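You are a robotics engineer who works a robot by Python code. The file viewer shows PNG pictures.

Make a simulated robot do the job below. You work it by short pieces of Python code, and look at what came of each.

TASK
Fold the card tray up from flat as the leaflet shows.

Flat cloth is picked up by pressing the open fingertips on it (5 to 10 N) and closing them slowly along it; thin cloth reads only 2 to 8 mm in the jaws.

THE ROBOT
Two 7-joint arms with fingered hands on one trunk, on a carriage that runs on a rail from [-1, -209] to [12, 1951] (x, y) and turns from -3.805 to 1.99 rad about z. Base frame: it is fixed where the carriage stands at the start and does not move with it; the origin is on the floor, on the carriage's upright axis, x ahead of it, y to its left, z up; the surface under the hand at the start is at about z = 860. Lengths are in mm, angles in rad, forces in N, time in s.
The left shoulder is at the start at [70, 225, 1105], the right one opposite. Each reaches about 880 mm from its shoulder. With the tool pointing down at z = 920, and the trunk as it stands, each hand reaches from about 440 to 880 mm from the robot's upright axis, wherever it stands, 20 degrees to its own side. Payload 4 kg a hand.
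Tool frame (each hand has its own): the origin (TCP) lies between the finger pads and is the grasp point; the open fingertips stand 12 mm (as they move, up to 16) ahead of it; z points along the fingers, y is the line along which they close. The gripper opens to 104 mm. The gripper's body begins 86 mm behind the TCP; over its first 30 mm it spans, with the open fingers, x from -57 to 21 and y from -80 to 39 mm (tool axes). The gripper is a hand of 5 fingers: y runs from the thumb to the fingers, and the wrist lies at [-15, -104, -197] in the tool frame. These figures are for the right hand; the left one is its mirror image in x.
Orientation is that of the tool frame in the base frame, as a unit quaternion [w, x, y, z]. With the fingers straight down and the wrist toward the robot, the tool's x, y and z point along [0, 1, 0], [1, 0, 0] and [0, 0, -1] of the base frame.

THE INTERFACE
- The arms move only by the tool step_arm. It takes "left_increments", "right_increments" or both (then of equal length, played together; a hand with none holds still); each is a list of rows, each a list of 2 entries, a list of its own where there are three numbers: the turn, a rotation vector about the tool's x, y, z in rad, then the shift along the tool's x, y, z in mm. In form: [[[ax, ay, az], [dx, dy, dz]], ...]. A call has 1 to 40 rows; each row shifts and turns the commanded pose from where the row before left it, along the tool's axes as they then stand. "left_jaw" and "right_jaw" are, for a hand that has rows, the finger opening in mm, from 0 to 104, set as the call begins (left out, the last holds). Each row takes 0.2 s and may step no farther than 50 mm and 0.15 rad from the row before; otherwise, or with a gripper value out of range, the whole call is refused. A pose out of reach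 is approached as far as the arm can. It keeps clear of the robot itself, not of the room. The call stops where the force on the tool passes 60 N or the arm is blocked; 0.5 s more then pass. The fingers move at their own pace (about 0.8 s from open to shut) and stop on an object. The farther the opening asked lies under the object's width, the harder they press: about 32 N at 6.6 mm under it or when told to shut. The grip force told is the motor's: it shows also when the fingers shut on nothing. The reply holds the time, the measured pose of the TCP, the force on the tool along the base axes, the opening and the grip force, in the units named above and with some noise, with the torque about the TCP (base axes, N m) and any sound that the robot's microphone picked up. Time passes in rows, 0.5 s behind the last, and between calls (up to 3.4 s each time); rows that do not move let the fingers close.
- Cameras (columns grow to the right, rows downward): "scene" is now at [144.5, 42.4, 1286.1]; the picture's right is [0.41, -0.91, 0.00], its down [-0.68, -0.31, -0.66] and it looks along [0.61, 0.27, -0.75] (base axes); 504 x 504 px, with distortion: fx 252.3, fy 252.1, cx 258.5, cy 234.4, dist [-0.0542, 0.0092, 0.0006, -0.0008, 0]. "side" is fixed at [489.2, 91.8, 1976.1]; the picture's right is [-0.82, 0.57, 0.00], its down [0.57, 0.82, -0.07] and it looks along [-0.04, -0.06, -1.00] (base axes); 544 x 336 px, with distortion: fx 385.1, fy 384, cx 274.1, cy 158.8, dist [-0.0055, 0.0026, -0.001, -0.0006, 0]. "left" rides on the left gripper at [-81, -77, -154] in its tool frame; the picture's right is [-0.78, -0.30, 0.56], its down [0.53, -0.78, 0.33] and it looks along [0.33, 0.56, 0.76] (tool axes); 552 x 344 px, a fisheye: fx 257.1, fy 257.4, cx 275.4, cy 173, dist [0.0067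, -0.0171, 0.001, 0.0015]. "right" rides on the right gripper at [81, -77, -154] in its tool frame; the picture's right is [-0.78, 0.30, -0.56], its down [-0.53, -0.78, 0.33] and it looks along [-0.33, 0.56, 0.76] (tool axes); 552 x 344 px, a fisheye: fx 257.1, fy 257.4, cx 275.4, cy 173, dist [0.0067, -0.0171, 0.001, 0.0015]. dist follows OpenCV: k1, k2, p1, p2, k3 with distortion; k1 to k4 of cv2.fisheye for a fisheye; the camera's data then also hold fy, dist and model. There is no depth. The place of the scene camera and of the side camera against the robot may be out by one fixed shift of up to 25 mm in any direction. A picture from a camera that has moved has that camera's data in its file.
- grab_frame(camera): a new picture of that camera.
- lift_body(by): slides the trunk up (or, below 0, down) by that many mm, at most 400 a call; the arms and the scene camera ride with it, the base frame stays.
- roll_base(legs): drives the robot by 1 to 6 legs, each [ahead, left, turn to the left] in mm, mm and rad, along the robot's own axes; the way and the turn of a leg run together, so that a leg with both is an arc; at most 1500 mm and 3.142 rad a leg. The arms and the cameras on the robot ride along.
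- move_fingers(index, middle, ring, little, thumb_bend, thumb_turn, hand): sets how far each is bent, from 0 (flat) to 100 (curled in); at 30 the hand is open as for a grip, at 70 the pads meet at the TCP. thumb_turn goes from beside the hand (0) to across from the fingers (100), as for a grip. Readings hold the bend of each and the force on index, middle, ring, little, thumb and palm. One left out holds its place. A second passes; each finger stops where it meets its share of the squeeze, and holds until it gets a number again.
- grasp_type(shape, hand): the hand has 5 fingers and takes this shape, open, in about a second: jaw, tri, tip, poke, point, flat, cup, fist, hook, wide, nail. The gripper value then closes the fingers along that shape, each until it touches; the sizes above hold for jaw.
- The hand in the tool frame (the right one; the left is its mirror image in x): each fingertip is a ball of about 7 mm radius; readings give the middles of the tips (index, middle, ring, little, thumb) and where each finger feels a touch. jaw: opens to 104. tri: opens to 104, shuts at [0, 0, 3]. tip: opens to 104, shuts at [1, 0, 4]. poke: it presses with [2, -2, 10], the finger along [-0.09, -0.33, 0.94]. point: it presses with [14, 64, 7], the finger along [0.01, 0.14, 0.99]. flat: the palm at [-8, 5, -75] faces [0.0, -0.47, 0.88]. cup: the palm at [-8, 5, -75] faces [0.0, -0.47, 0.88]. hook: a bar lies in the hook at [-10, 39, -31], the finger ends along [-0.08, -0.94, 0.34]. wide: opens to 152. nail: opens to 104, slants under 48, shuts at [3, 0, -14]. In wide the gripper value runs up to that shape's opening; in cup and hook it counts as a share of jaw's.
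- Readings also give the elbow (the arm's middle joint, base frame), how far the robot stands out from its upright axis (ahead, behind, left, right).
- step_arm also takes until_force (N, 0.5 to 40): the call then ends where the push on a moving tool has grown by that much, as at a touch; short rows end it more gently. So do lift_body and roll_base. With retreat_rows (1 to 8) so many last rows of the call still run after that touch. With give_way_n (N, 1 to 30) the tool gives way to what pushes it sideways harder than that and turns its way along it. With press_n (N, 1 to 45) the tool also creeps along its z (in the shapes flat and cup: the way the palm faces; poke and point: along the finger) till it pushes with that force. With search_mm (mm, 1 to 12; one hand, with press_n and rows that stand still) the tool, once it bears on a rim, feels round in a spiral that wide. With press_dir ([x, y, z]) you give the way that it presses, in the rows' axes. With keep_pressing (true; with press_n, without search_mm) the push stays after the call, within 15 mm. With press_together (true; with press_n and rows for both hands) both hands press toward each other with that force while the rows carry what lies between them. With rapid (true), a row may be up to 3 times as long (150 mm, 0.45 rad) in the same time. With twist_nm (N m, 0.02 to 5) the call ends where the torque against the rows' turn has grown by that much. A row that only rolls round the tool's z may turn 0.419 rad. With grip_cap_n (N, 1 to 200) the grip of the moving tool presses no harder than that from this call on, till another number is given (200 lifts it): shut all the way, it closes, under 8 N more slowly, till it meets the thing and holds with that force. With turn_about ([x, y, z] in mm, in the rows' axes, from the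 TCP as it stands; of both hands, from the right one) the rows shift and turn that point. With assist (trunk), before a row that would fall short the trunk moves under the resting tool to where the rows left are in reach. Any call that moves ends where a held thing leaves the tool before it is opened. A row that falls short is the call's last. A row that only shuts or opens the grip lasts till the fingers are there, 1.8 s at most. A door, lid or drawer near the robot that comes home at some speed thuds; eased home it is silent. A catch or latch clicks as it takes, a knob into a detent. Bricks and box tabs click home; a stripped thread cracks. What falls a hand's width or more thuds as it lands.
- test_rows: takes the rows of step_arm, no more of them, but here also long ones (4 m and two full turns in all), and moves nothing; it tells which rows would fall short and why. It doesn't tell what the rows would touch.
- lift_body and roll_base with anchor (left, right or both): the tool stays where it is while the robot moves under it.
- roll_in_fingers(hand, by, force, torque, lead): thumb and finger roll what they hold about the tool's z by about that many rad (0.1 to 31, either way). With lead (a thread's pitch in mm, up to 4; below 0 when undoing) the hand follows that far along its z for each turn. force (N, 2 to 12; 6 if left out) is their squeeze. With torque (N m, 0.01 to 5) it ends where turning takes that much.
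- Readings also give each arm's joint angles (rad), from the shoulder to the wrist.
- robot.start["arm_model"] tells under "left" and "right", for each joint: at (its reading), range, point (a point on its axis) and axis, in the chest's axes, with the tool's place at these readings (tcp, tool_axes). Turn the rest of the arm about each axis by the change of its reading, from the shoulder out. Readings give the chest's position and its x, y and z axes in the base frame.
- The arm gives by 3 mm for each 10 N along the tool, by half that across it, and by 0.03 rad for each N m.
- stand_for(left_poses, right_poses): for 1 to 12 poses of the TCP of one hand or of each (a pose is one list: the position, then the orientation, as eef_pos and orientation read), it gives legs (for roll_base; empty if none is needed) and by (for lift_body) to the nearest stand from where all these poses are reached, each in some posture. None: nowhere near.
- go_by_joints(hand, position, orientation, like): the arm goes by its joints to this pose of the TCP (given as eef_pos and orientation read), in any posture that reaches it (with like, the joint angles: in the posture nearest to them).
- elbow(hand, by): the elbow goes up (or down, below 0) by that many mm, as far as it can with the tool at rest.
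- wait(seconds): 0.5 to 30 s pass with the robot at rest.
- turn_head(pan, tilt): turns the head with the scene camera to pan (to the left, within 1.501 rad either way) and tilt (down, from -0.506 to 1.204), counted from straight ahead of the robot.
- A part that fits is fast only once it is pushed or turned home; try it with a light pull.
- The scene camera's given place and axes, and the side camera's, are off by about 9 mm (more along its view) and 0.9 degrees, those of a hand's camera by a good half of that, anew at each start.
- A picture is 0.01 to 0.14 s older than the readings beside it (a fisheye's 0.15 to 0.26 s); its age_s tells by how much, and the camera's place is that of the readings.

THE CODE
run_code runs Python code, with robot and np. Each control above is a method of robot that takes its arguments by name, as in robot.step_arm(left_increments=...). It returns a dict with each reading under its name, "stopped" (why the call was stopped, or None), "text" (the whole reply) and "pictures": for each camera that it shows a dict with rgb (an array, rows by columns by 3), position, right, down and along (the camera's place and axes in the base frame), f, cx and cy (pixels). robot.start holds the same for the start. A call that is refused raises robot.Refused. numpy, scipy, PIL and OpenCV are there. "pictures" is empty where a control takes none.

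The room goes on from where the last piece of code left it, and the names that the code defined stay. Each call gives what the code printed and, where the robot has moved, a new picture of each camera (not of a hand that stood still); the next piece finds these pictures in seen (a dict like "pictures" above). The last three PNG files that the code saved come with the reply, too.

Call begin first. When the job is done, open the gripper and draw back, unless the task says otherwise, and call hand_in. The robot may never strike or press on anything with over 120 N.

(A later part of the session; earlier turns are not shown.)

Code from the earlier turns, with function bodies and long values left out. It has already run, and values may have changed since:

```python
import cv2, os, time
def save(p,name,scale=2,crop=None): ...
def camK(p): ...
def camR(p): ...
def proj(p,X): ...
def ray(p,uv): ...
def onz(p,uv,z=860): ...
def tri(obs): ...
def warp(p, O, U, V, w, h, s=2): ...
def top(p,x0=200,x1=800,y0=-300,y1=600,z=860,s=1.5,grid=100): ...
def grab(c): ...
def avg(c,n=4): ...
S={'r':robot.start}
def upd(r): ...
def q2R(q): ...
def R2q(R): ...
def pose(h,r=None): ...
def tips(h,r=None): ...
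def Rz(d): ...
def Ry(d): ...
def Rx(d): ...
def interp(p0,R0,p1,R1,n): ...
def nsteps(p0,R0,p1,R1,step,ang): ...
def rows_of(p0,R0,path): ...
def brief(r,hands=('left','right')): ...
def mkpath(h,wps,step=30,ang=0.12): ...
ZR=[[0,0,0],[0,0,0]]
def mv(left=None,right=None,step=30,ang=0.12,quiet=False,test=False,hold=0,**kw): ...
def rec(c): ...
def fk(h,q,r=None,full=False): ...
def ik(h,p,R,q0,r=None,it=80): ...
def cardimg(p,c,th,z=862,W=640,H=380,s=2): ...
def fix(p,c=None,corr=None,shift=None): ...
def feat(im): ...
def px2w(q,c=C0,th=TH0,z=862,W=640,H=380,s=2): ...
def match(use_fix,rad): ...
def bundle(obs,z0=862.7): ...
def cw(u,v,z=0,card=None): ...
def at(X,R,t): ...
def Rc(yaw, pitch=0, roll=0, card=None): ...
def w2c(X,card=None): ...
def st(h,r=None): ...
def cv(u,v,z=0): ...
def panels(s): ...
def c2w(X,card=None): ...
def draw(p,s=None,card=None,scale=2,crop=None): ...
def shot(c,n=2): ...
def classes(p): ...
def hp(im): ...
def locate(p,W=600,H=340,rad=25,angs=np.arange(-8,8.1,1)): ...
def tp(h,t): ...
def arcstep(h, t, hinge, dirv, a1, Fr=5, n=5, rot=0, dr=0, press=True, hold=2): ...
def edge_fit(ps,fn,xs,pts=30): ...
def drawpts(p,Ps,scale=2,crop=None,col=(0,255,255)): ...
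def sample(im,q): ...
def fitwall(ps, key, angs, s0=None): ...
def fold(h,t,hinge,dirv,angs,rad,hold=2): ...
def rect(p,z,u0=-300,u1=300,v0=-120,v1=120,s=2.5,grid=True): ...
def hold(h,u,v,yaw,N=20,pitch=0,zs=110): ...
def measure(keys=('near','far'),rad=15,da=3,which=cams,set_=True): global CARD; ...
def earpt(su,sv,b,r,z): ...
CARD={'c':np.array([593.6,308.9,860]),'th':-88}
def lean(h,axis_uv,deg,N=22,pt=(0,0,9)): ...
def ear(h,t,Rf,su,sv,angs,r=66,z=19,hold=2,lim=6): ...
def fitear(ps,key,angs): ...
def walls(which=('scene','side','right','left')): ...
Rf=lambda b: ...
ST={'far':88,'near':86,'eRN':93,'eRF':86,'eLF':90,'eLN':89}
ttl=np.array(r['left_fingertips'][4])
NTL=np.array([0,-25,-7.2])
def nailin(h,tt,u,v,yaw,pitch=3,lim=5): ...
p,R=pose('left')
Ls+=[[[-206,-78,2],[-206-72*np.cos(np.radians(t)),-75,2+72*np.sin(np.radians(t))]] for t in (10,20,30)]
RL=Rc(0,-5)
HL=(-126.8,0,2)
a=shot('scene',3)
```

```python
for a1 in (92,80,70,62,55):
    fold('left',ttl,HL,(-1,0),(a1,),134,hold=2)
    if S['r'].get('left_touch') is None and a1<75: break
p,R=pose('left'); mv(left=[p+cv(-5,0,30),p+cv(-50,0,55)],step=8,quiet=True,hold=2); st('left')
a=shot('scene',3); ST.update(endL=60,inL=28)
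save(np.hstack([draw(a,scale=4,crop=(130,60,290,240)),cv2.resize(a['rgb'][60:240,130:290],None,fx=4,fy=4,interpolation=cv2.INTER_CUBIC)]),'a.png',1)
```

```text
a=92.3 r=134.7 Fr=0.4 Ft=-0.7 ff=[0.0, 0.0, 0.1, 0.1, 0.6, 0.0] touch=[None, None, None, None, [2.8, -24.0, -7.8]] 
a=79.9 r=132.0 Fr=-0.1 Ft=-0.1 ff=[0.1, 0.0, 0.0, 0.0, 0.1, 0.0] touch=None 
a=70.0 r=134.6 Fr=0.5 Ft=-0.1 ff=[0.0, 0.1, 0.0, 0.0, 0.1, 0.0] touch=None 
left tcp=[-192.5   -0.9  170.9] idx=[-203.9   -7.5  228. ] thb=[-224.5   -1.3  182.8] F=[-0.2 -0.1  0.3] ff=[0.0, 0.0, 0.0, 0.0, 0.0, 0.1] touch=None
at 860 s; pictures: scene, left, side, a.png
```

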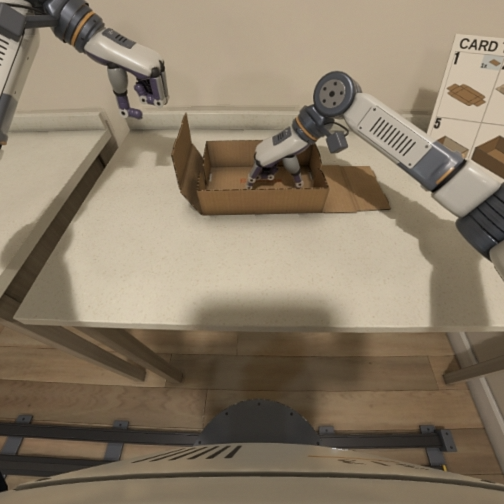

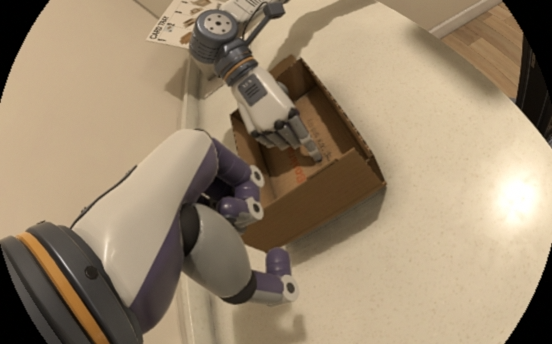

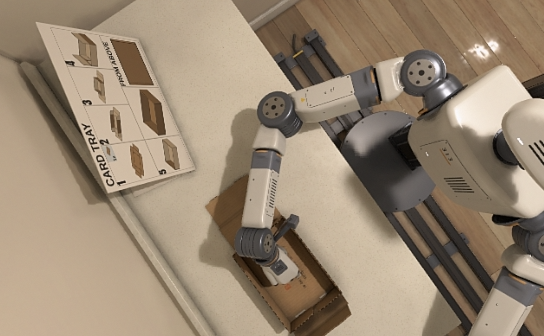

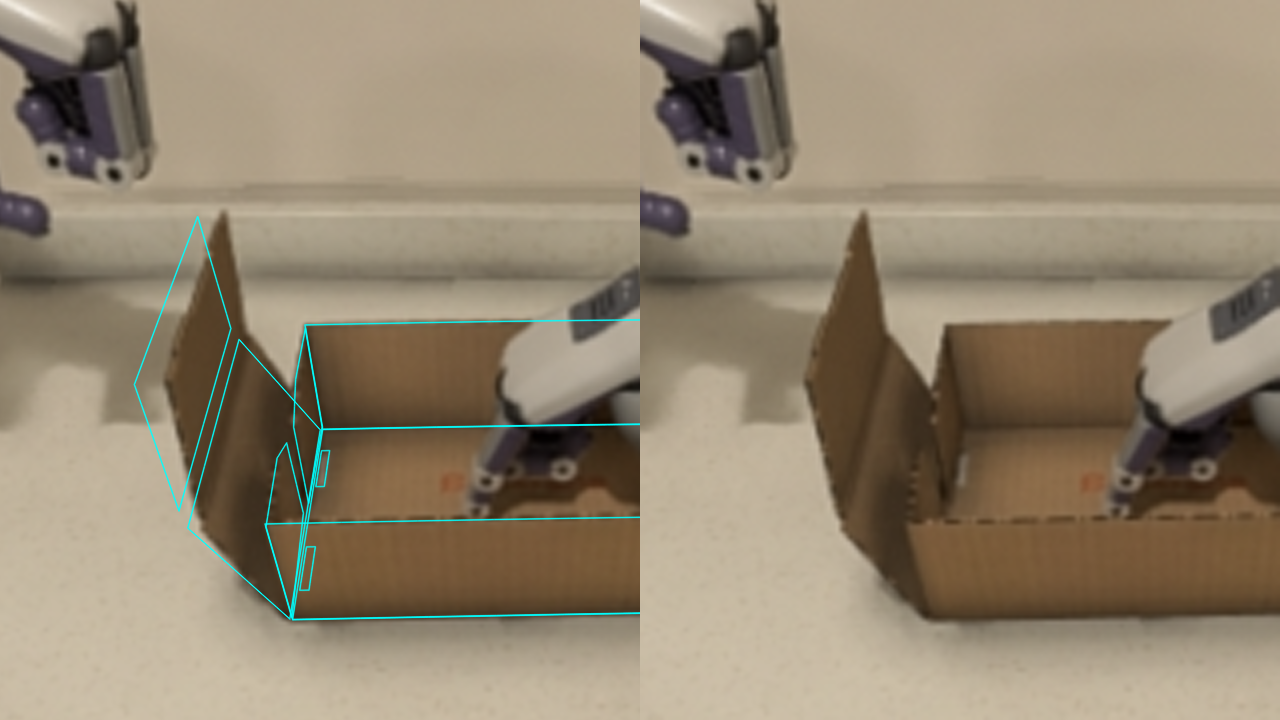

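```python
ST.update(endL=65,inL=33)
p,R=pose('right'); mv(right=[p+cv(0,0,30),p+cv(0,0,130),(cw(250,-10,130),Rc(172))],step=15,quiet=True)
mv(left=[(cw(-150,-90,230),Rc(55))],quiet=True)
r=upd(robot.grasp_type(shape='tip',hand='left'))
r=upd(robot.grasp_type(shape='nail',hand='right'))
r=upd(robot.step_arm(right_increments=[ZR]*6,right_jaw=44))
r=upd(robot.move_fingers(hand='right',index=100,middle=100,ring=100,little=100)); r=upd(robot.wait(seconds=1)); print(r['right_fingertips'],r['left_fingertips'])
ttr=np.array(r['right_fingertips'][4]); NTR=np.array([0,-25,-7.2])
ps=measure(da=2)
mv(left=[(cw(0,-3,230),Rc(50))],quiet=True)
mv(left=[(cw(0,-3,100),Rc(50))],step=15,quiet=True,hold=1); st('left'); print(S['r']['left_elbow'],w2c(S['r']['left_elbow']))
```

```text
[[6.1, -5.0, -58.4], [-9.1, -7.1, -57.1], [-24.1, -10.6, -61.9], [-36.0, -9.6, -67.0], [1.1, -31.0, -15.2]] [[-0.7, 54.9, 2.8], [8.3, -4.2, -46.6], [24.2, -6.8, -56.1], [36.2, -7.8, -62.3], [-0.3, -59.7, 2.4]]
left 0.5 -87.88 [592.67 311.29] [('near', 88.0, 6.7), ('far', 87.0, 1.9)]
right 0.3 -87.13 [592.81 308.27] [('near', 86.5, 6.0), ('far', 88.5, 2.0)]
scene 0.42 -87.88 [597.7  310.48] [('near', 85.5, 3.2), ('far', 89.5, 2.6)]
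side 0.5 -87.88 [592.7  310.29] [('near', 87.5, 5.8), ('far', 86.5, 6.6)]
{'c': array([593.72, 310.62, 860.  ]), 'th': -87.84481066371775}
left tcp=[  2.2  -1.5 101.4] idx=[38.3 39.8 99.1] thb=[-36.3 -47.1  98.5] F=[-0.1  0.   0.5] ff=[0.0, 0.1, 0.0, 0.0, 0.0, 0.0] touch=None 
[382.8, 642.5, 1021.0] [-339.57 -198.29  161.  ]
at 884 s; pictures: scene, right, left, side
```

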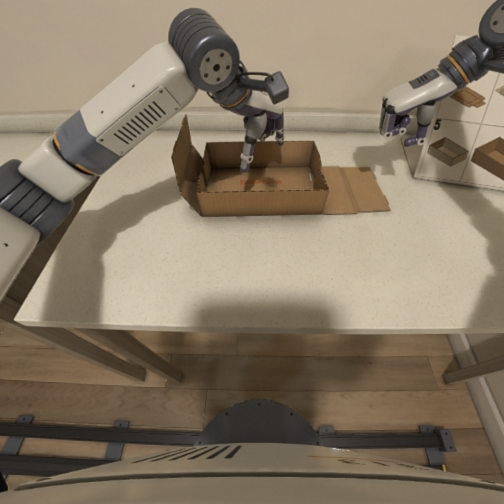

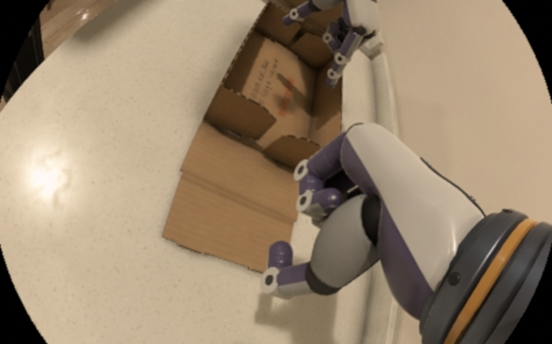

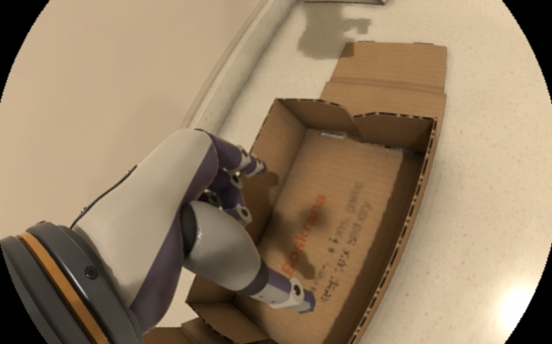

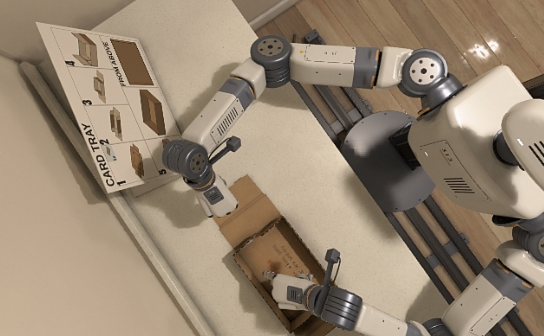

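```python
mv(left=[(cw(0,-3,100),Rc(62))],step=15,quiet=True,hold=1)
r=upd(robot.elbow(hand='left',by=90)); print(w2c(r['left_elbow']),r['left_joint angles'])
hold('left',0,-3,62,N=20,zs=60,pitch=0); print(w2c(S['r']['left_elbow']))
nailin('right',ttr,277.5,0,180)
```

```text
[-360.83 -191.29  252.7 ] [1.569, 0.44, -1.424, 1.703, 1.119, -1.272, 0.852]
left tcp=[-1.4 -3.1  9.6] idx=[26.6 48.9  8.1] thb=[-30.1 -56.7   8.5] F=[-0.1  1.6 15.7] ff=[6.2, 0.0, 0.0, 0.1, 14.0, 0.0] touch=[[-1.4, 60.6, 7.3], None, None, None, [-1.4, -64.0, 6.4]] 
[-362.28 -198.14  202.7 ]
right tcp=[261.9  -0.4  -9. ] idx=[263.9  -6.5  49.6] thb=[292.1  -1.5   7.8] F=[-0.5 -0.1  0.9] ff=[0.0, 0.1, 0.1, 0.1, 0.8, 0.0] touch=[None, None, None, None, [-1.6, -24.0, -6.6]] stopped in row 6 (right hand): the force on the tool changed by as much as was asked; the commanded pose now lies on the row's line, as far along as the tool got
right tcp=[257.7  -1.1  -6.9] idx=[259.4  -7.4  51.7] thb=[287.8  -2.2  10. ] F=[ 1.2 -0.2  2.9] ff=[0.0, 0.0, 0.1, 0.1, 1.9, 0.1] touch=[None, None, None, None, [-2.1, -23.4, -7.5]] 
right tcp=[253.4   0.9  -8.3] idx=[255.3  -5.3  50.3] thb=[283.6  -0.2   8.6] F=[1.8 0.1 3. ] ff=[0.1, 0.0, 0.0, 0.0, 3.8, 0.1] touch=[None, None, None, None, [-2.2, -24.4, -6.5]] 
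right tcp=[252.2  -0.9  -7.3] idx=[254.   -7.2  51.3] thb=[282.2  -2.8   8.8] F=[4.9 0.1 3. ] ff=[0.1, 0.0, 0.0, 0.0, 4.8, 0.0] touch=[None, None, None, None, [0.4, -26.6, -8.0]]
at 903 s; pictures: scene, right, left, side
```

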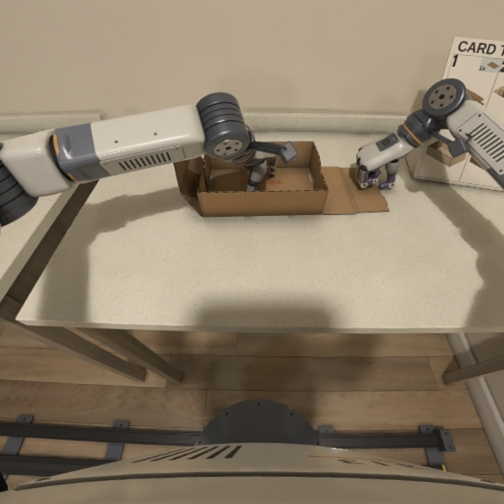

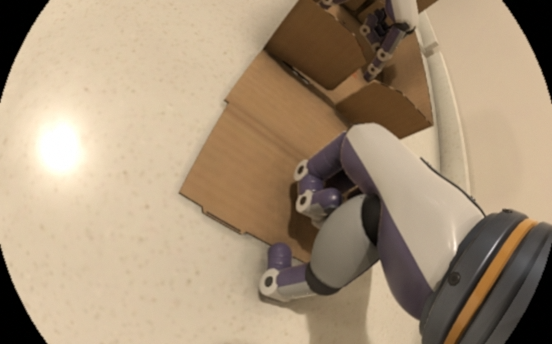

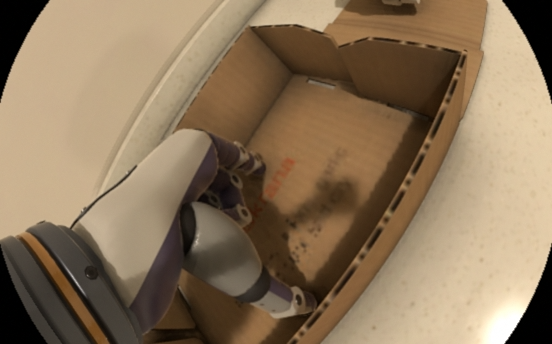

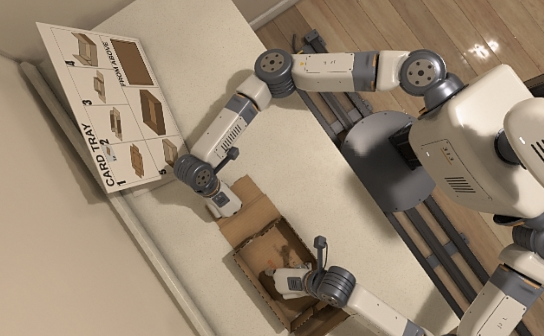

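```python
r=upd(robot.step_arm(left_increments=[ZR]*5,press_n=24,keep_pressing=True)); st('left')
for a1,f in ((5,6),(11,6),(18,6.3),(26,6.5),(34,6.5),(42,7.3),(50,7.3),(58,7.3),(45,4),(35,3.5)):
    fr,ft=arcstep('right',NTR,(206,0,2),(1,0),a1,Fr=f,n=5)
    if S['r'].get('right_touch') is None: break
p,R=pose('right'); mv(right=[p+cv(22,0,8)],step=4,quiet=True,hold=3); st('right'); st('left')
a=shot('scene',3)
Ls=[[[206,-78,2],[206+72*np.cos(np.radians(t)),-75,2+72*np.sin(np.radians(t))]] for t in (10,20,30)]
save(drawpts(a,Ls,6,(280,110,450,240)),'a.png',1)
```

```text
left tcp=[-1.1 -2.6 10.2] idx=[25.8 46.1  7.5] thb=[-30.4 -56.4   9.1] F=[-2.3  0.6 23.3] ff=[11.0, 0.1, 0.0, 0.0, 12.9, 0.1] touch=[[-2.0, 59.6, 8.5], None, None, None, [-3.0, -66.4, 7.3]] 
a=2.7 r=69.6 Fr=5.4 Ft=-0.2 ff=[0.1, 0.0, 0.0, 0.0, 6.5, 0.0] touch=[None, None, None, None, [-0.1, -27.8, -7.2]] 
a=11.0 r=70.1 Fr=6.1 Ft=-1.0 ff=[0.1, 0.0, 0.0, 0.0, 5.7, 0.0] touch=[None, None, None, None, [-2.0, -27.9, -5.9]] 
a=18.4 r=69.9 Fr=6.1 Ft=-1.3 ff=[0.1, 0.1, 0.0, 0.0, 6.3, 0.0] touch=[None, None, None, None, [-2.4, -28.0, -5.0]] 
a=26.8 r=70.0 Fr=6.8 Ft=-1.8 ff=[0.0, 0.0, 0.0, 0.0, 6.9, 0.1] touch=[None, None, None, None, [-2.2, -27.4, -4.8]] 
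a=35.4 r=70.7 Fr=6.8 Ft=-2.3 ff=[0.0, 0.0, 0.0, 0.0, 6.2, 0.0] touch=[None, None, None, None, [-1.6, -27.7, -5.6]] 
a=41.0 r=71.6 Fr=7.3 Ft=-2.7 ff=[0.1, 0.0, 0.0, 0.1, 7.4, 0.0] touch=[None, None, None, None, [-1.5, -27.7, -4.7]] 
a=50.8 r=72.0 Fr=7.5 Ft=-2.3 ff=[0.0, 0.1, 0.0, 0.1, 7.6, 0.1] touch=[None, None, None, None, [-2.2, -26.8, -6.2]] 
a=57.4 r=72.0 Fr=8.3 Ft=-2.3 ff=[0.1, 0.0, 0.1, 0.1, 7.7, 0.0] touch=[None, None, None, None, [-2.1, -27.2, -6.0]] 
a=45.8 r=68.9 Fr=0.0 Ft=0.0 ff=[0.0, 0.0, 0.0, 0.0, 0.0, 0.0] touch=None 
right tcp=[250.8   0.6  51.9] idx=[252.8  -5.7 110.4] thb=[280.1  -0.4  68.3] F=[ 0.1 -0.1  0.2] ff=[0.0, 0.0, 0.0, 0.1, 0.0, 0.0] touch=None 
left tcp=[-1.1 -2.5 10.3] idx=[25.4 45.1  8.3] thb=[-30.1 -55.3   8.9] F=[-2.1  0.6 24.1] ff=[11.5, 0.0, 0.1, 0.0, 12.5, 0.1] touch=[[-2.6, 58.7, 8.8], None, None, None, [-3.2, -68.1, 7.1]]
at 925 s; pictures: scene, right, side, a.png
```

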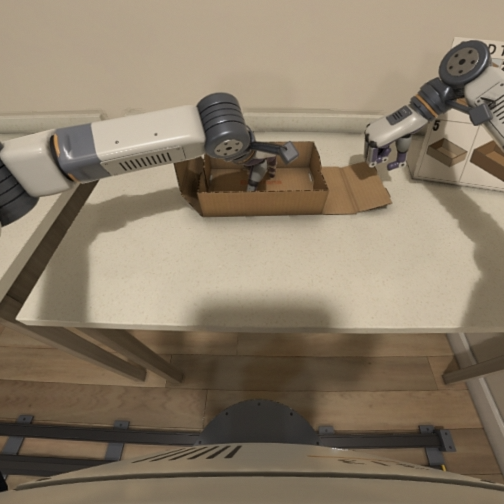

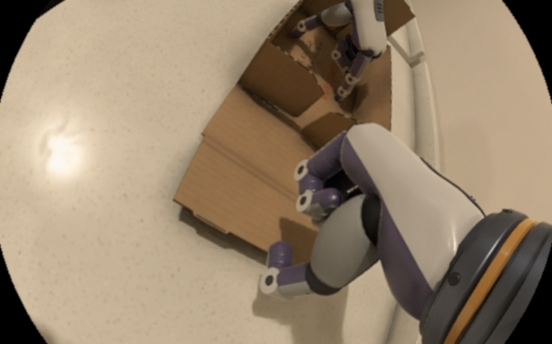

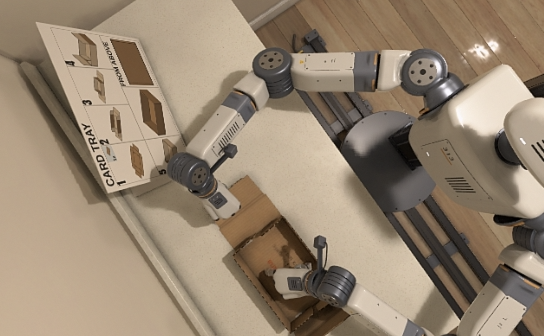

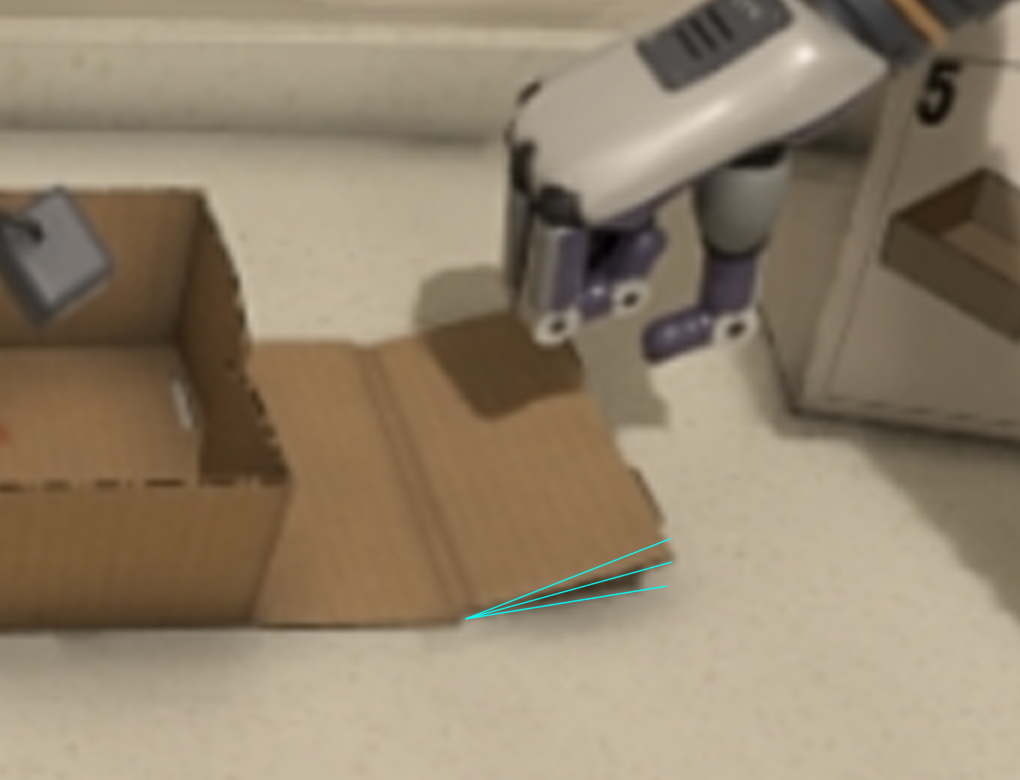

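```python
RR=Rc(180,-5)
mv(right=[at(cw(293,0,55),RR,ttr),at(cw(291,0,13),RR,ttr)],step=8,quiet=True,hold=1); st('right')
mv(right=[at(cw(262,0,13),RR,ttr)],step=4,quiet=True,hold=2); st('right')
HR=(126.8,0,2)
ok=fold('right',ttr,HR,(1,0),(12,24,38,54,70),133)
if ok: ok=fold('right',ttr,HR,(1,0),(84,94,101,106),130,hold=3)
a=shot('scene',3); ST.update(endR=90,inR=50)
save(np.hstack([draw(a,scale=4,crop=(240,60,400,240)),cv2.resize(a['rgb'][60:240,240:400],None,fx=4,fy=4,interpolation=cv2.INTER_CUBIC)]),'a.png',1)
```

```text
right tcp=[258.5   0.2  -1.5] idx=[268.5  -5.8  56.3] thb=[289.8  -0.9  10.8] F=[ 0.1 -0.1 -0.2] ff=[0.0, 0.1, 0.1, 0.0, 0.0, 0.1] touch=None 
right tcp=[230.1  -0.3  -2.1] idx=[240.2  -6.3  55.6] thb=[261.4  -1.1  10.1] F=[ 0.6 -0.3  0. ] ff=[0.0, 0.1, 0.0, 0.0, 1.1, 0.1] touch=[None, None, None, None, [-2.7, -40.9, -30.5]] 
a=12.3 r=134.4 Fr=0.4 Ft=-0.4 ff=[0.0, 0.0, 0.1, 0.0, 0.9, 0.0] touch=[None, None, None, None, [1.2, -25.8, -21.1]] 
a=24.3 r=132.2 Fr=-0.2 Ft=-1.2 ff=[0.0, 0.0, 0.1, 0.0, 0.7, 0.0] touch=[None, None, None, None, [1.7, -25.2, -18.5]] 
a=37.7 r=133.4 Fr=-0.3 Ft=-0.9 ff=[0.0, 0.1, 0.0, 0.0, 1.1, 0.1] touch=[None, None, None, None, [0.8, -24.1, -17.8]] 
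a=54.5 r=133.6 Fr=-0.1 Ft=-1.2 ff=[0.1, 0.0, 0.1, 0.0, 1.0, 0.0] touch=[None, None, None, None, [0.6, -23.4, -14.4]] 
a=69.3 r=131.9 Fr=0.2 Ft=-0.9 ff=[0.0, 0.1, 0.0, 0.0, 0.8, 0.1] touch=[None, None, None, None, [1.3, -23.1, -12.7]] 
a=84.8 r=130.3 Fr=0.7 Ft=-0.6 ff=[0.0, 0.1, 0.0, 0.0, 1.0, 0.0] touch=[None, None, None, None, [-1.6, -25.1, -6.4]] 
a=94.4 r=130.2 Fr=0.5 Ft=-0.8 ff=[0.1, 0.1, 0.0, 0.1, 0.8, 0.0] touch=[None, None, None, None, [-2.7, -24.7, -6.1]] 
a=100.6 r=129.8 Fr=0.3 Ft=-0.6 ff=[0.0, 0.0, 0.0, 0.0, 0.8, 0.1] touch=[None, None, None, None, [-2.2, -25.0, -7.0]] 
a=104.8 r=131.5 Fr=0.0 Ft=-1.5 ff=[0.0, 0.0, 0.0, 0.0, 1.4, 0.0] touch=[None, None, None, None, [-2.5, -24.2, -6.2]]
at 946 s; pictures: scene, right, side, a.png
```

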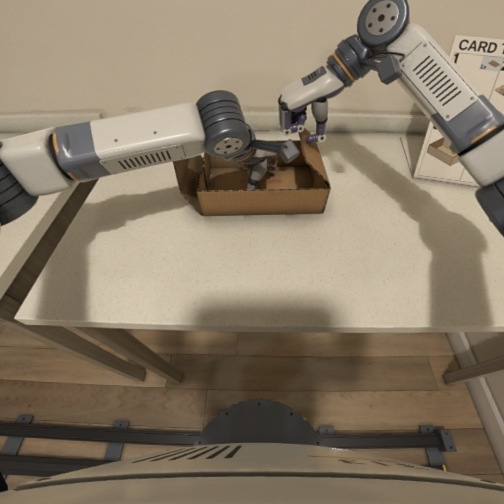

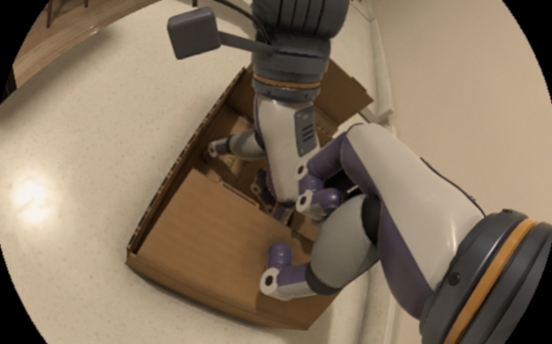

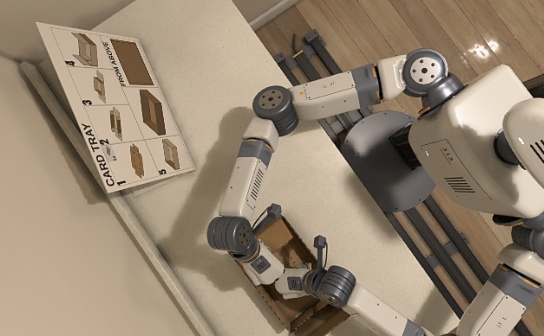

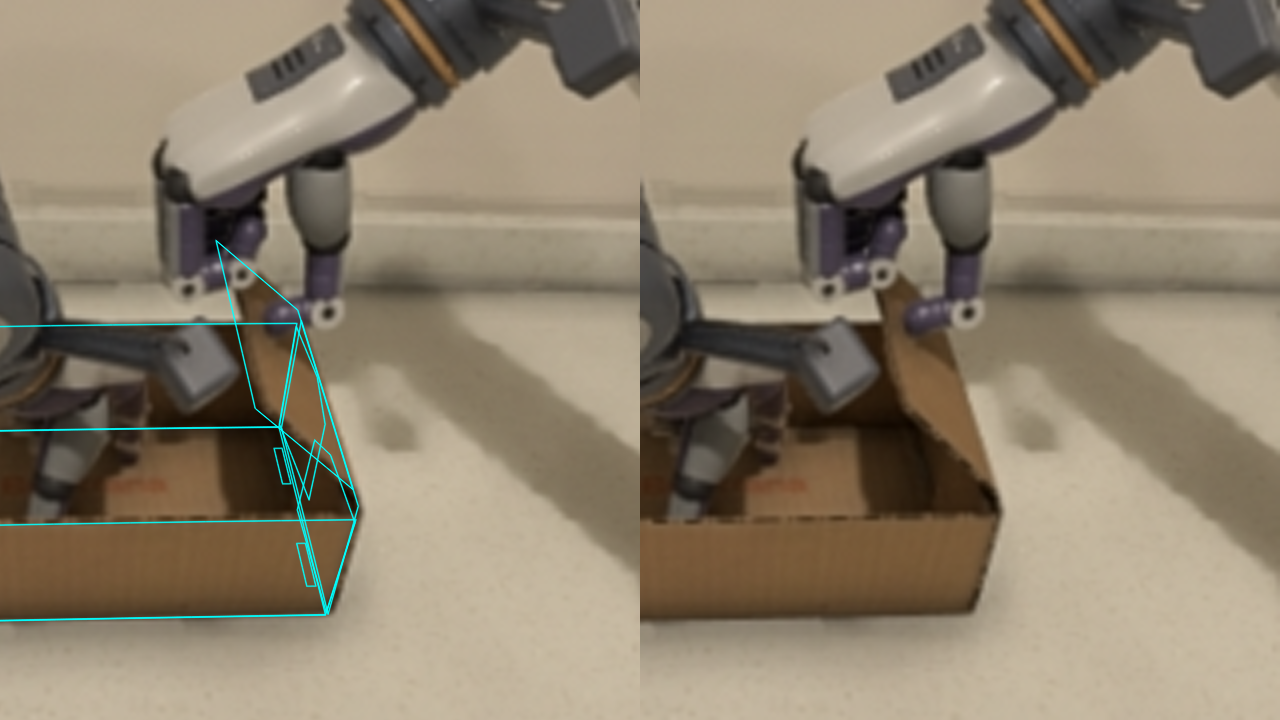

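```python
for a1 in (92,80,70):
    fold('right',ttr,HR,(1,0),(a1,),134,hold=2)
p,R=pose('right'); mv(right=[p+cv(5,0,30),p+cv(50,0,55),(cw(235,-12,195),Rc(180,-27))],step=10,quiet=True,hold=1)
r=upd(robot.grasp_type(shape='jaw',hand='right'))
JT={}
for o in (13,24,34,45,56,66):
    r=upd(robot.step_arm(right_increments=[ZR]*6,right_jaw=o)); JT[o]=np.array(r['right_fingertips']); print(o,r['right_opening'],r['right_fingertips'])
a=shot('scene',3); ST.update(endR=65,inR=30)
save(np.hstack([draw(a,scale=4,crop=(240,60,400,240)),cv2.resize(a['rgb'][60:240,240:400],None,fx=4,fy=4,interpolation=cv2.INTER_CUBIC)]),'a.png',1)
```

```text
a=93.2 r=132.0 Fr=0.5 Ft=-0.5 ff=[0.0, 0.0, 0.0, 0.0, 0.5, 0.1] touch=[None, None, None, None, [-1.7, -25.1, -7.1]] 
a=79.3 r=134.1 Fr=0.2 Ft=0.3 ff=[0.0, 0.0, 0.0, 0.0, 0.1, 0.0] touch=None 
a=70.5 r=134.6 Fr=0.2 Ft=0.0 ff=[0.0, 0.0, 0.0, 0.0, 0.0, 0.1] touch=None 
13 12.9 [[5.5, 12.8, 4.7], [-11.3, 13.6, 4.4], [-26.7, 13.7, 0.0], [-42.7, 15.7, -11.9], [-0.8, -14.4, 2.1]]
24 23.1 [[6.0, 18.8, 4.1], [-11.4, 18.6, 4.3], [-27.3, 20.8, -0.1], [-42.6, 21.2, -11.9], [-0.7, -20.4, 2.7]]
34 32.4 [[6.2, 23.8, 4.4], [-12.0, 23.8, 4.3], [-26.9, 24.8, 1.3], [-41.8, 26.1, -12.2], [-1.0, -25.4, 3.1]]
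45 44.2 [[6.0, 30.5, 3.4], [-11.5, 30.4, 4.2], [-26.8, 30.5, 1.1], [-42.0, 32.6, -12.1], [0.4, -30.2, 3.6]]
56 54.9 [[6.0, 35.2, 4.2], [-11.3, 34.2, 3.8], [-27.4, 34.8, 0.6], [-42.9, 38.9, -12.0], [-0.2, -36.2, 2.6]]
66 65.0 [[6.0, 40.1, 4.1], [-10.9, 39.8, 3.4], [-27.1, 39.7, 0.0], [-42.7, 41.8, -12.0], [-0.1, -40.7, 2.6]]
at 969 s; pictures: scene, right, side, a.png
```

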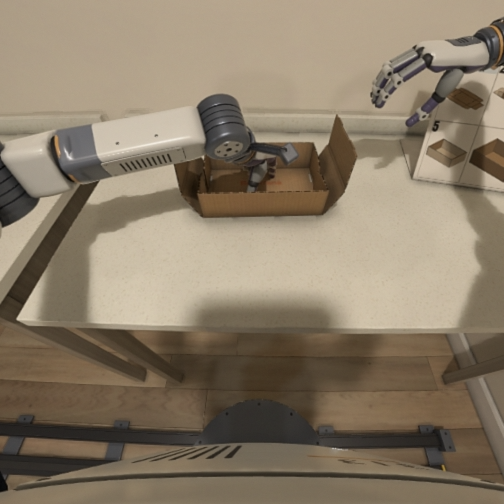

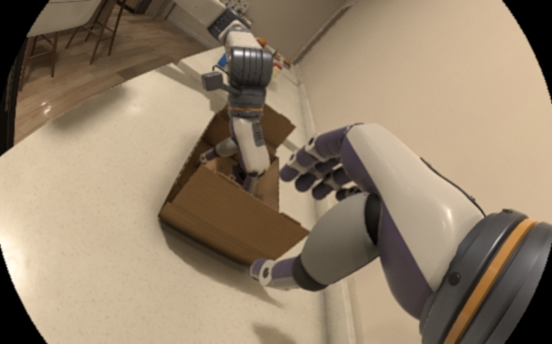

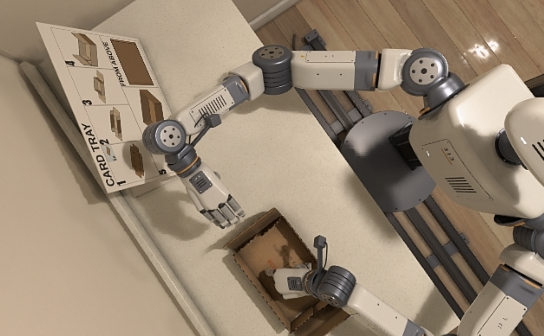

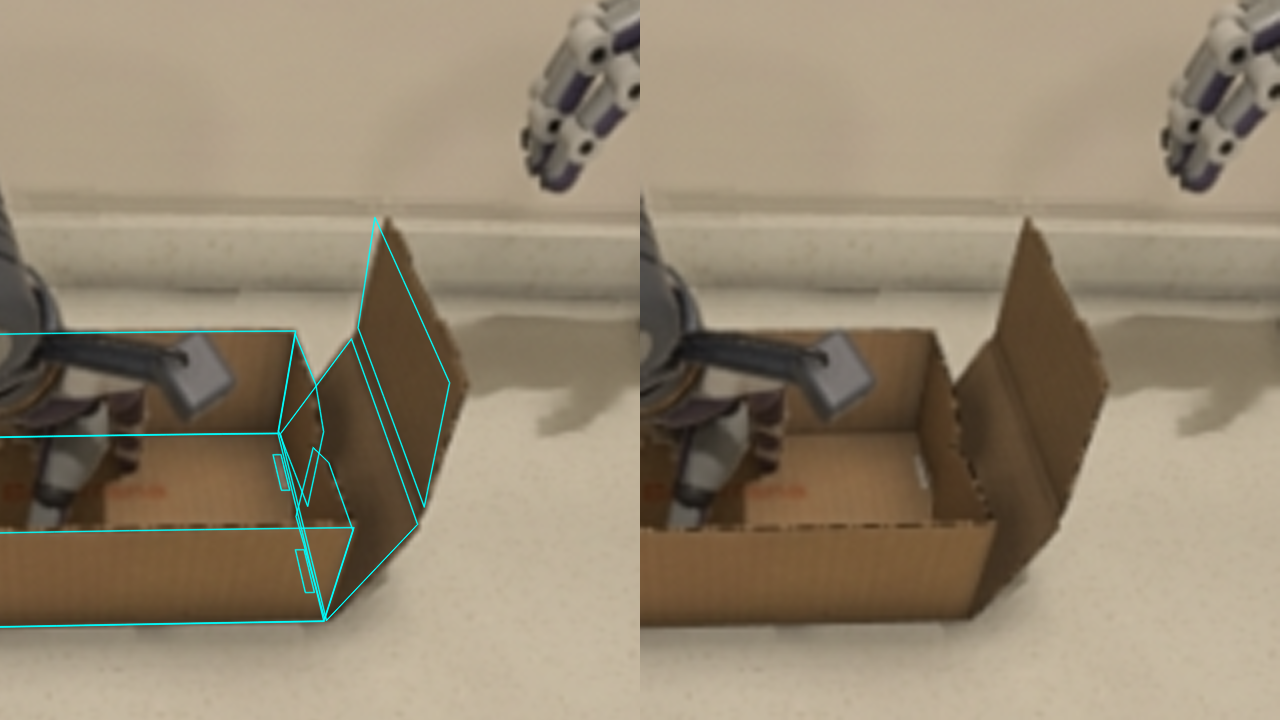

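```python
def fpos(phi,r=45):
    f=np.radians(phi); return np.array([0,77.])+9*np.array([np.sin(f/2),np.cos(f/2)])+r*np.array([np.sin(f),np.cos(f)])+8.5*np.array([-np.cos(f),np.sin(f)])
def jawpose(su,fs,pitch,o,v=-8):
    R=Rc(180 if su>0 else 0,pitch)
    return at(cw(su*(126.8-fs[0]),v,fs[1]),R,[0,o/2+7,4])
def rep(h,su):
    r=S['r']; T=w2c(tips(h)); F=np.array(r.get(h+'_mean force',r[h+'_contact_force']))@Rz(CARD['th'])
    sz=lambda X:np.array([126.8-su*X[0],X[2]]).round(1)
    print(f"mid={sz(T[1])} thb={sz(T[4])} Fs={-su*F[0]:.1f} Fv={F[1]:.1f} Fz={F[2]:.1f} open={r[h+'_opening']} grip={r[h+'_grip_force']} ff={r[h+'_finger forces']} {r['stopped'] or ''}")
    known=set(robot.start.keys())
    for l in r['text'].split('\n'):
        k=l.split(':')[0]
        if k not in known and l.strip() and not any(w in k for w in ('mean force','joints allow','still pressing','left_touch' if h=='right' else 'right_touch')): print('    >',l)
    return np.linalg.norm(F)
def look(su,name='a.png'):
    a=shot('scene',2); h='right' if su>0 else 'left'; b=shot(h,2)
    cr=(240,80,400,230) if su>0 else (130,80,290,230)
    x=cv2.resize(a['rgb'][cr[1]:cr[3],cr[0]:cr[2]],(768,720),interpolation=cv2.INTER_CUBIC)
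    y=cv2.resize(b['rgb'][44:344,80:420] if su>0 else b['rgb'][44:344,132:472],(816,720),interpolation=cv2.INTER_CUBIC)
    save(np.hstack([x,y]),name,1)
h='right';su=1;o=60
mv(right=[jawpose(su,(-75,170),-28,o),jawpose(su,(-58,126),-28,o)],step=12,quiet=True,hold=1,right_jaw=o,grip_cap_n=12); rep(h,su)
for wps in ([(-25,127),(0,128)],[fpos(40)],[fpos(52),fpos(65)],[fpos(76),fpos(86)]):
    mv(right=[jawpose(su,w,-28,o) for w in wps],step=5,quiet=True,hold=3)
    if rep(h,su)>9: break
look(su)
```

```text
mid=[-58.  127.4] thb=[-124.5   92.6] Fs=0.1 Fv=0.3 Fz=0.0 open=59.3 grip=0.0 ff=[0.0, 0.0, 0.0, 0.1, 0.0, 0.0] 
mid=[  0.  127.1] thb=[-66.4  92.3] Fs=-0.4 Fv=0.1 Fz=-0.2 open=59.3 grip=0.1 ff=[0.0, 0.3, 0.0, 0.0, 0.1, 0.0] 
mid=[ 25.2 125.9] thb=[-41.   90.4] Fs=-1.0 Fv=0.2 Fz=0.1 open=59.1 grip=0.1 ff=[1.3, 0.0, 0.0, 0.1, 0.0, 0.0] 
    > right_touch: [[9.6, 38.7, 12.6], -, -, -, -]
mid=[ 41.9 111.5] thb=[-23.4  76.1] Fs=-1.4 Fv=0.0 Fz=1.9 open=59.3 grip=0.0 ff=[0.2, 2.0, 0.1, 0.0, 0.0, 0.1] 
    > right_touch: [-, [-7.0, 35.8, 12.5], -, -, -]
mid=[47.5 95.9] thb=[-19.   61.3] Fs=-1.1 Fv=0.4 Fz=2.1 open=59.9 grip=0.1 ff=[0.0, 2.4, 0.0, 0.0, 0.1, 0.1] 
    > right_touch: [-, [-9.3, 37.1, 12.2], -, -, -]
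at 982 s; pictures: scene, right, side, a.png
```

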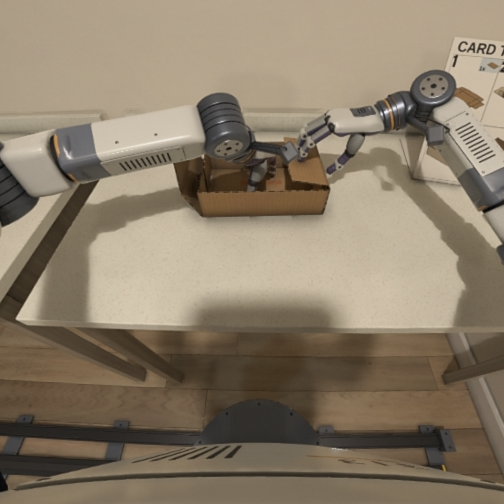

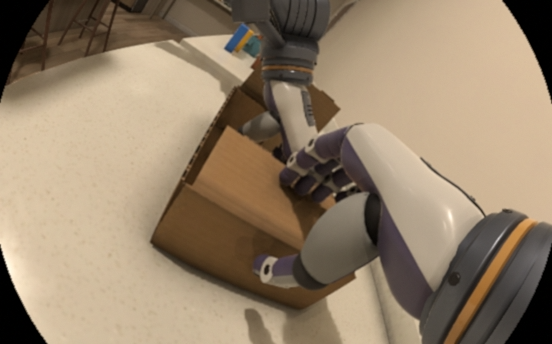

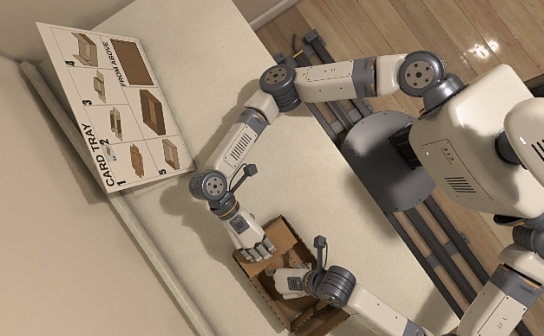

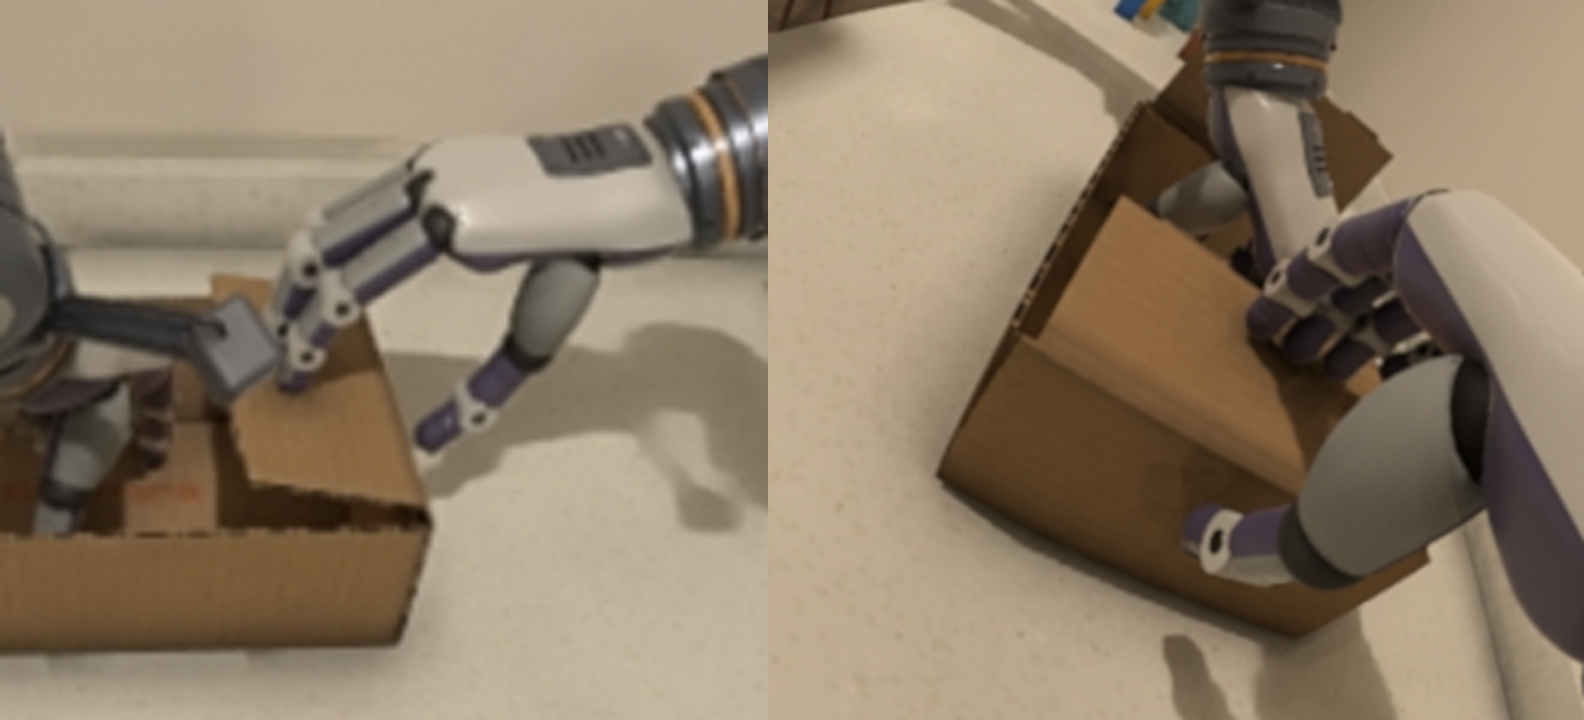

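```python
def roll(h,su,phi,zt,r=45,st_=-11,cap=10,n=6,ds=0):
    f=fpos(phi,r)+[ds,0]; d=f-np.array([st_,zt]); o=float(np.hypot(*d)-14.7); pitch=-np.degrees(np.arctan2(d[1],d[0]))-np.degrees(1.3/np.hypot(*d))*-1
    P=jawpose(su,f,pitch,o); p0,R0=pose(h)
    rows=rows_of(p0,R0,interp(p0,R0,P[0],P[1],n))+[ZR]*3
    upd(robot.step_arm(**{h+'_increments':rows,h+'_jaw':o},grip_cap_n=cap))
    print(f'phi={phi} o={o:.1f} pitch={pitch:.1f} f={f.round(1)}',end=' '); return rep(h,su)
for phi,zt in ((97,56),(112,51),(126,47)):
    if roll('right',1,phi,zt)>10: break
look(1)
```

```text
phi=97 o=55.4 pitch=-24.2 f=[52.4 85.9] mid=[55.4 85.6] thb=[-11.2  58. ] Fs=-0.7 Fv=0.3 Fz=1.8 open=55.7 grip=0.1 ff=[0.0, 1.4, 0.0, 0.0, 0.0, 0.1] 
    > right_touch: [-, [-11.0, 34.8, 14.1], -, -, -]
phi=112 o=52.4 pitch=-18.1 f=[52.4 73.1] mid=[52.1 74.4] thb=[-10.8  54.7] Fs=0.4 Fv=0.7 Fz=2.2 open=52.1 grip=0.0 ff=[0.1, 1.7, 0.1, 0.1, 0.0, 0.0] 
    > right_touch: [-, [-13.5, 31.6, 12.1], -, -, -]
phi=126 o=47.4 pitch=-12.3 f=[49.4 61.5] mid=[49.  59.6] thb=[-10.2  47. ] Fs=-0.1 Fv=-0.5 Fz=1.8 open=45.2 grip=0.8 ff=[0.6, 1.1, 0.1, 0.1, 0.1, 0.0] 
    > right_touch: [[5.3, 25.3, 7.8], [-14.1, 27.7, 11.1], -, -, -]
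at 990 s; pictures: scene, right, side, a.png
```

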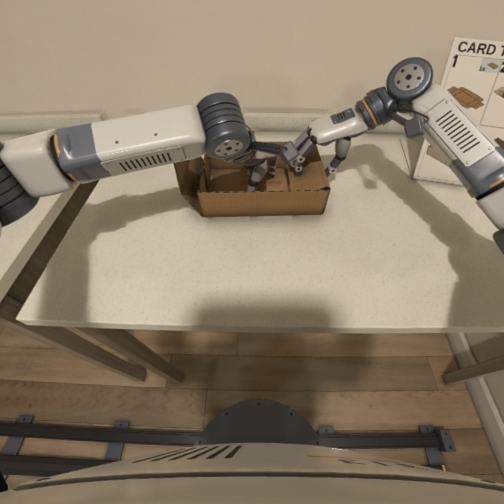

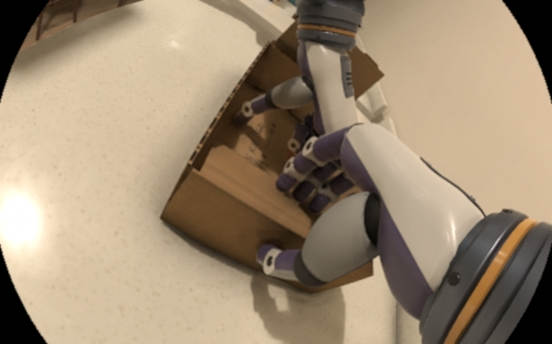

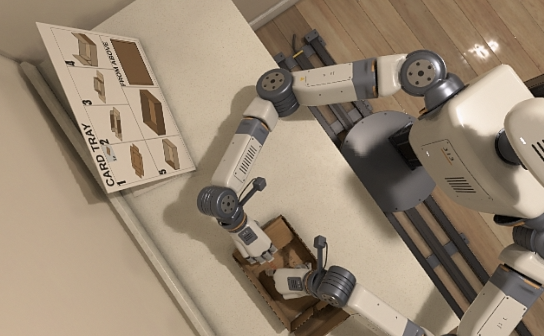

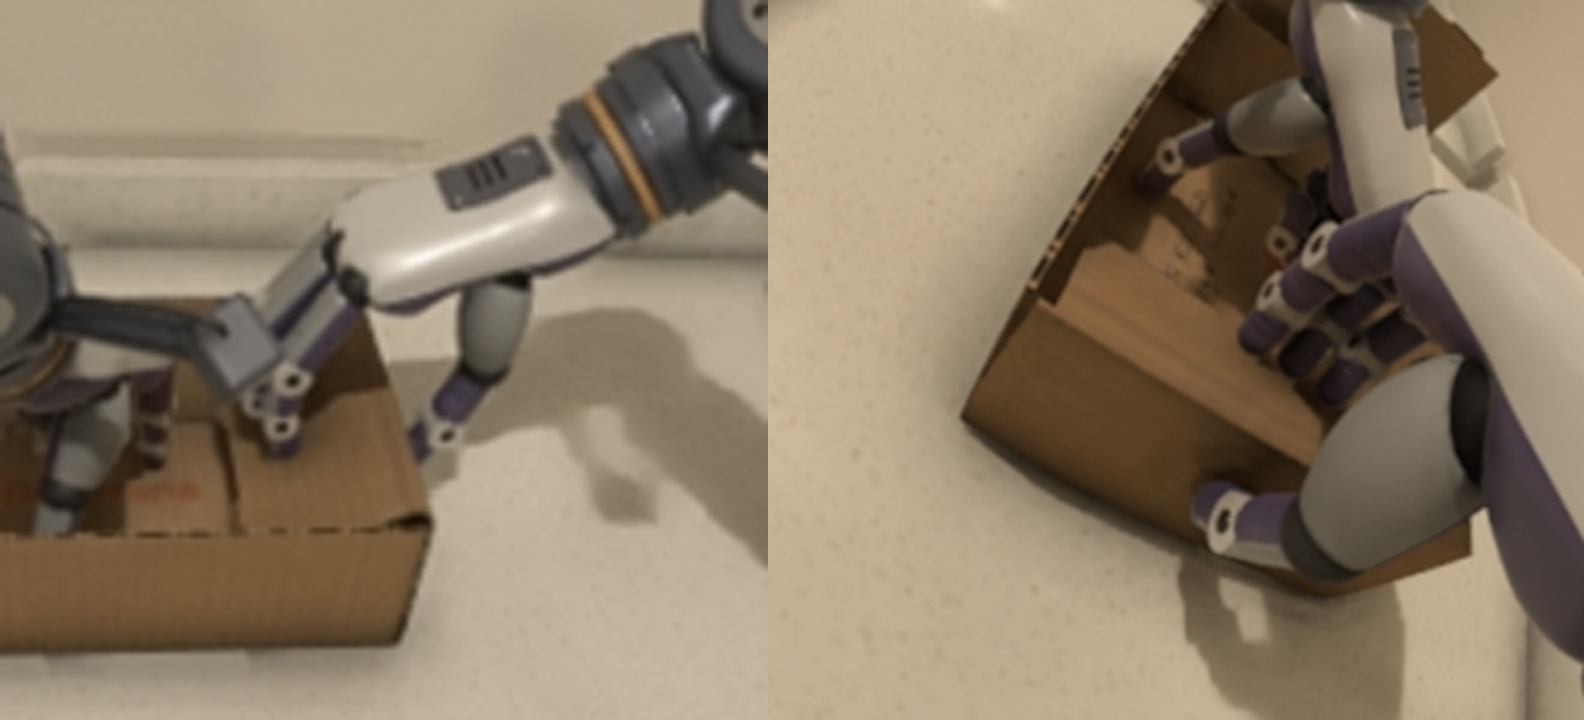

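```python
for phi,zt,r_ in ((140,42,46),(152,37,48),(162,33,50),(170,29,51)):
    if roll('right',1,phi,zt,r=r_,st_=-10)>10: break
look(1)
```

```text
phi=140 o=40.5 pitch=-7.3 f=[44.5 50.3] mid=[43.3 50.4] thb=[-8.6 44.4] Fs=-0.1 Fv=1.0 Fz=2.0 open=37.0 grip=0.5 ff=[0.3, 1.3, 0.3, 0.0, 0.6, 0.1] 
    > right_touch: [-, [-14.1, 22.8, 9.5], -, -, [-0.8, -19.3, 3.8]]
phi=152 o=34.2 pitch=-2.9 f=[38.8 40.8] mid=[38.1 41.3] thb=[-10.4  40.2] Fs=0.7 Fv=-0.1 Fz=2.1 open=32.6 grip=0.9 ff=[1.0, 0.6, 0.4, 0.0, 0.1, 0.0] 
    > right_touch: [[6.0, 18.3, 6.8], [-11.0, 19.0, 7.0], [-26.8, 16.0, 2.9], -, -]
phi=162 o=27.7 pitch=1.1 f=[32.4 33.5] mid=[32.6 33.2] thb=[-10.6  35.2] Fs=-0.9 Fv=0.1 Fz=2.4 open=26.8 grip=1.2 ff=[0.4, 0.8, 0.5, 0.0, 0.8, 0.0] 
    > right_touch: [[6.0, 16.6, 7.4], [-11.6, 16.6, 6.9], [-27.5, 14.7, 3.7], -, [-0.9, -13.2, 2.3]]
phi=170 o=21.5 pitch=2.0 f=[26.2 29. ] mid=[28.2 32.1] thb=[-8.  34.7] Fs=-0.2 Fv=-1.5 Fz=4.5 open=25.6 grip=9.0 ff=[4.4, 2.4, 0.5, 0.1, 6.8, 0.0] 
    > right_touch: [[6.4, 13.2, 4.8], [-11.7, 12.8, 5.1], [-26.9, 12.5, 1.3], -, [0.3, -10.6, 2.0]]
at 1002 s; pictures: scene, right, side, a.png
```

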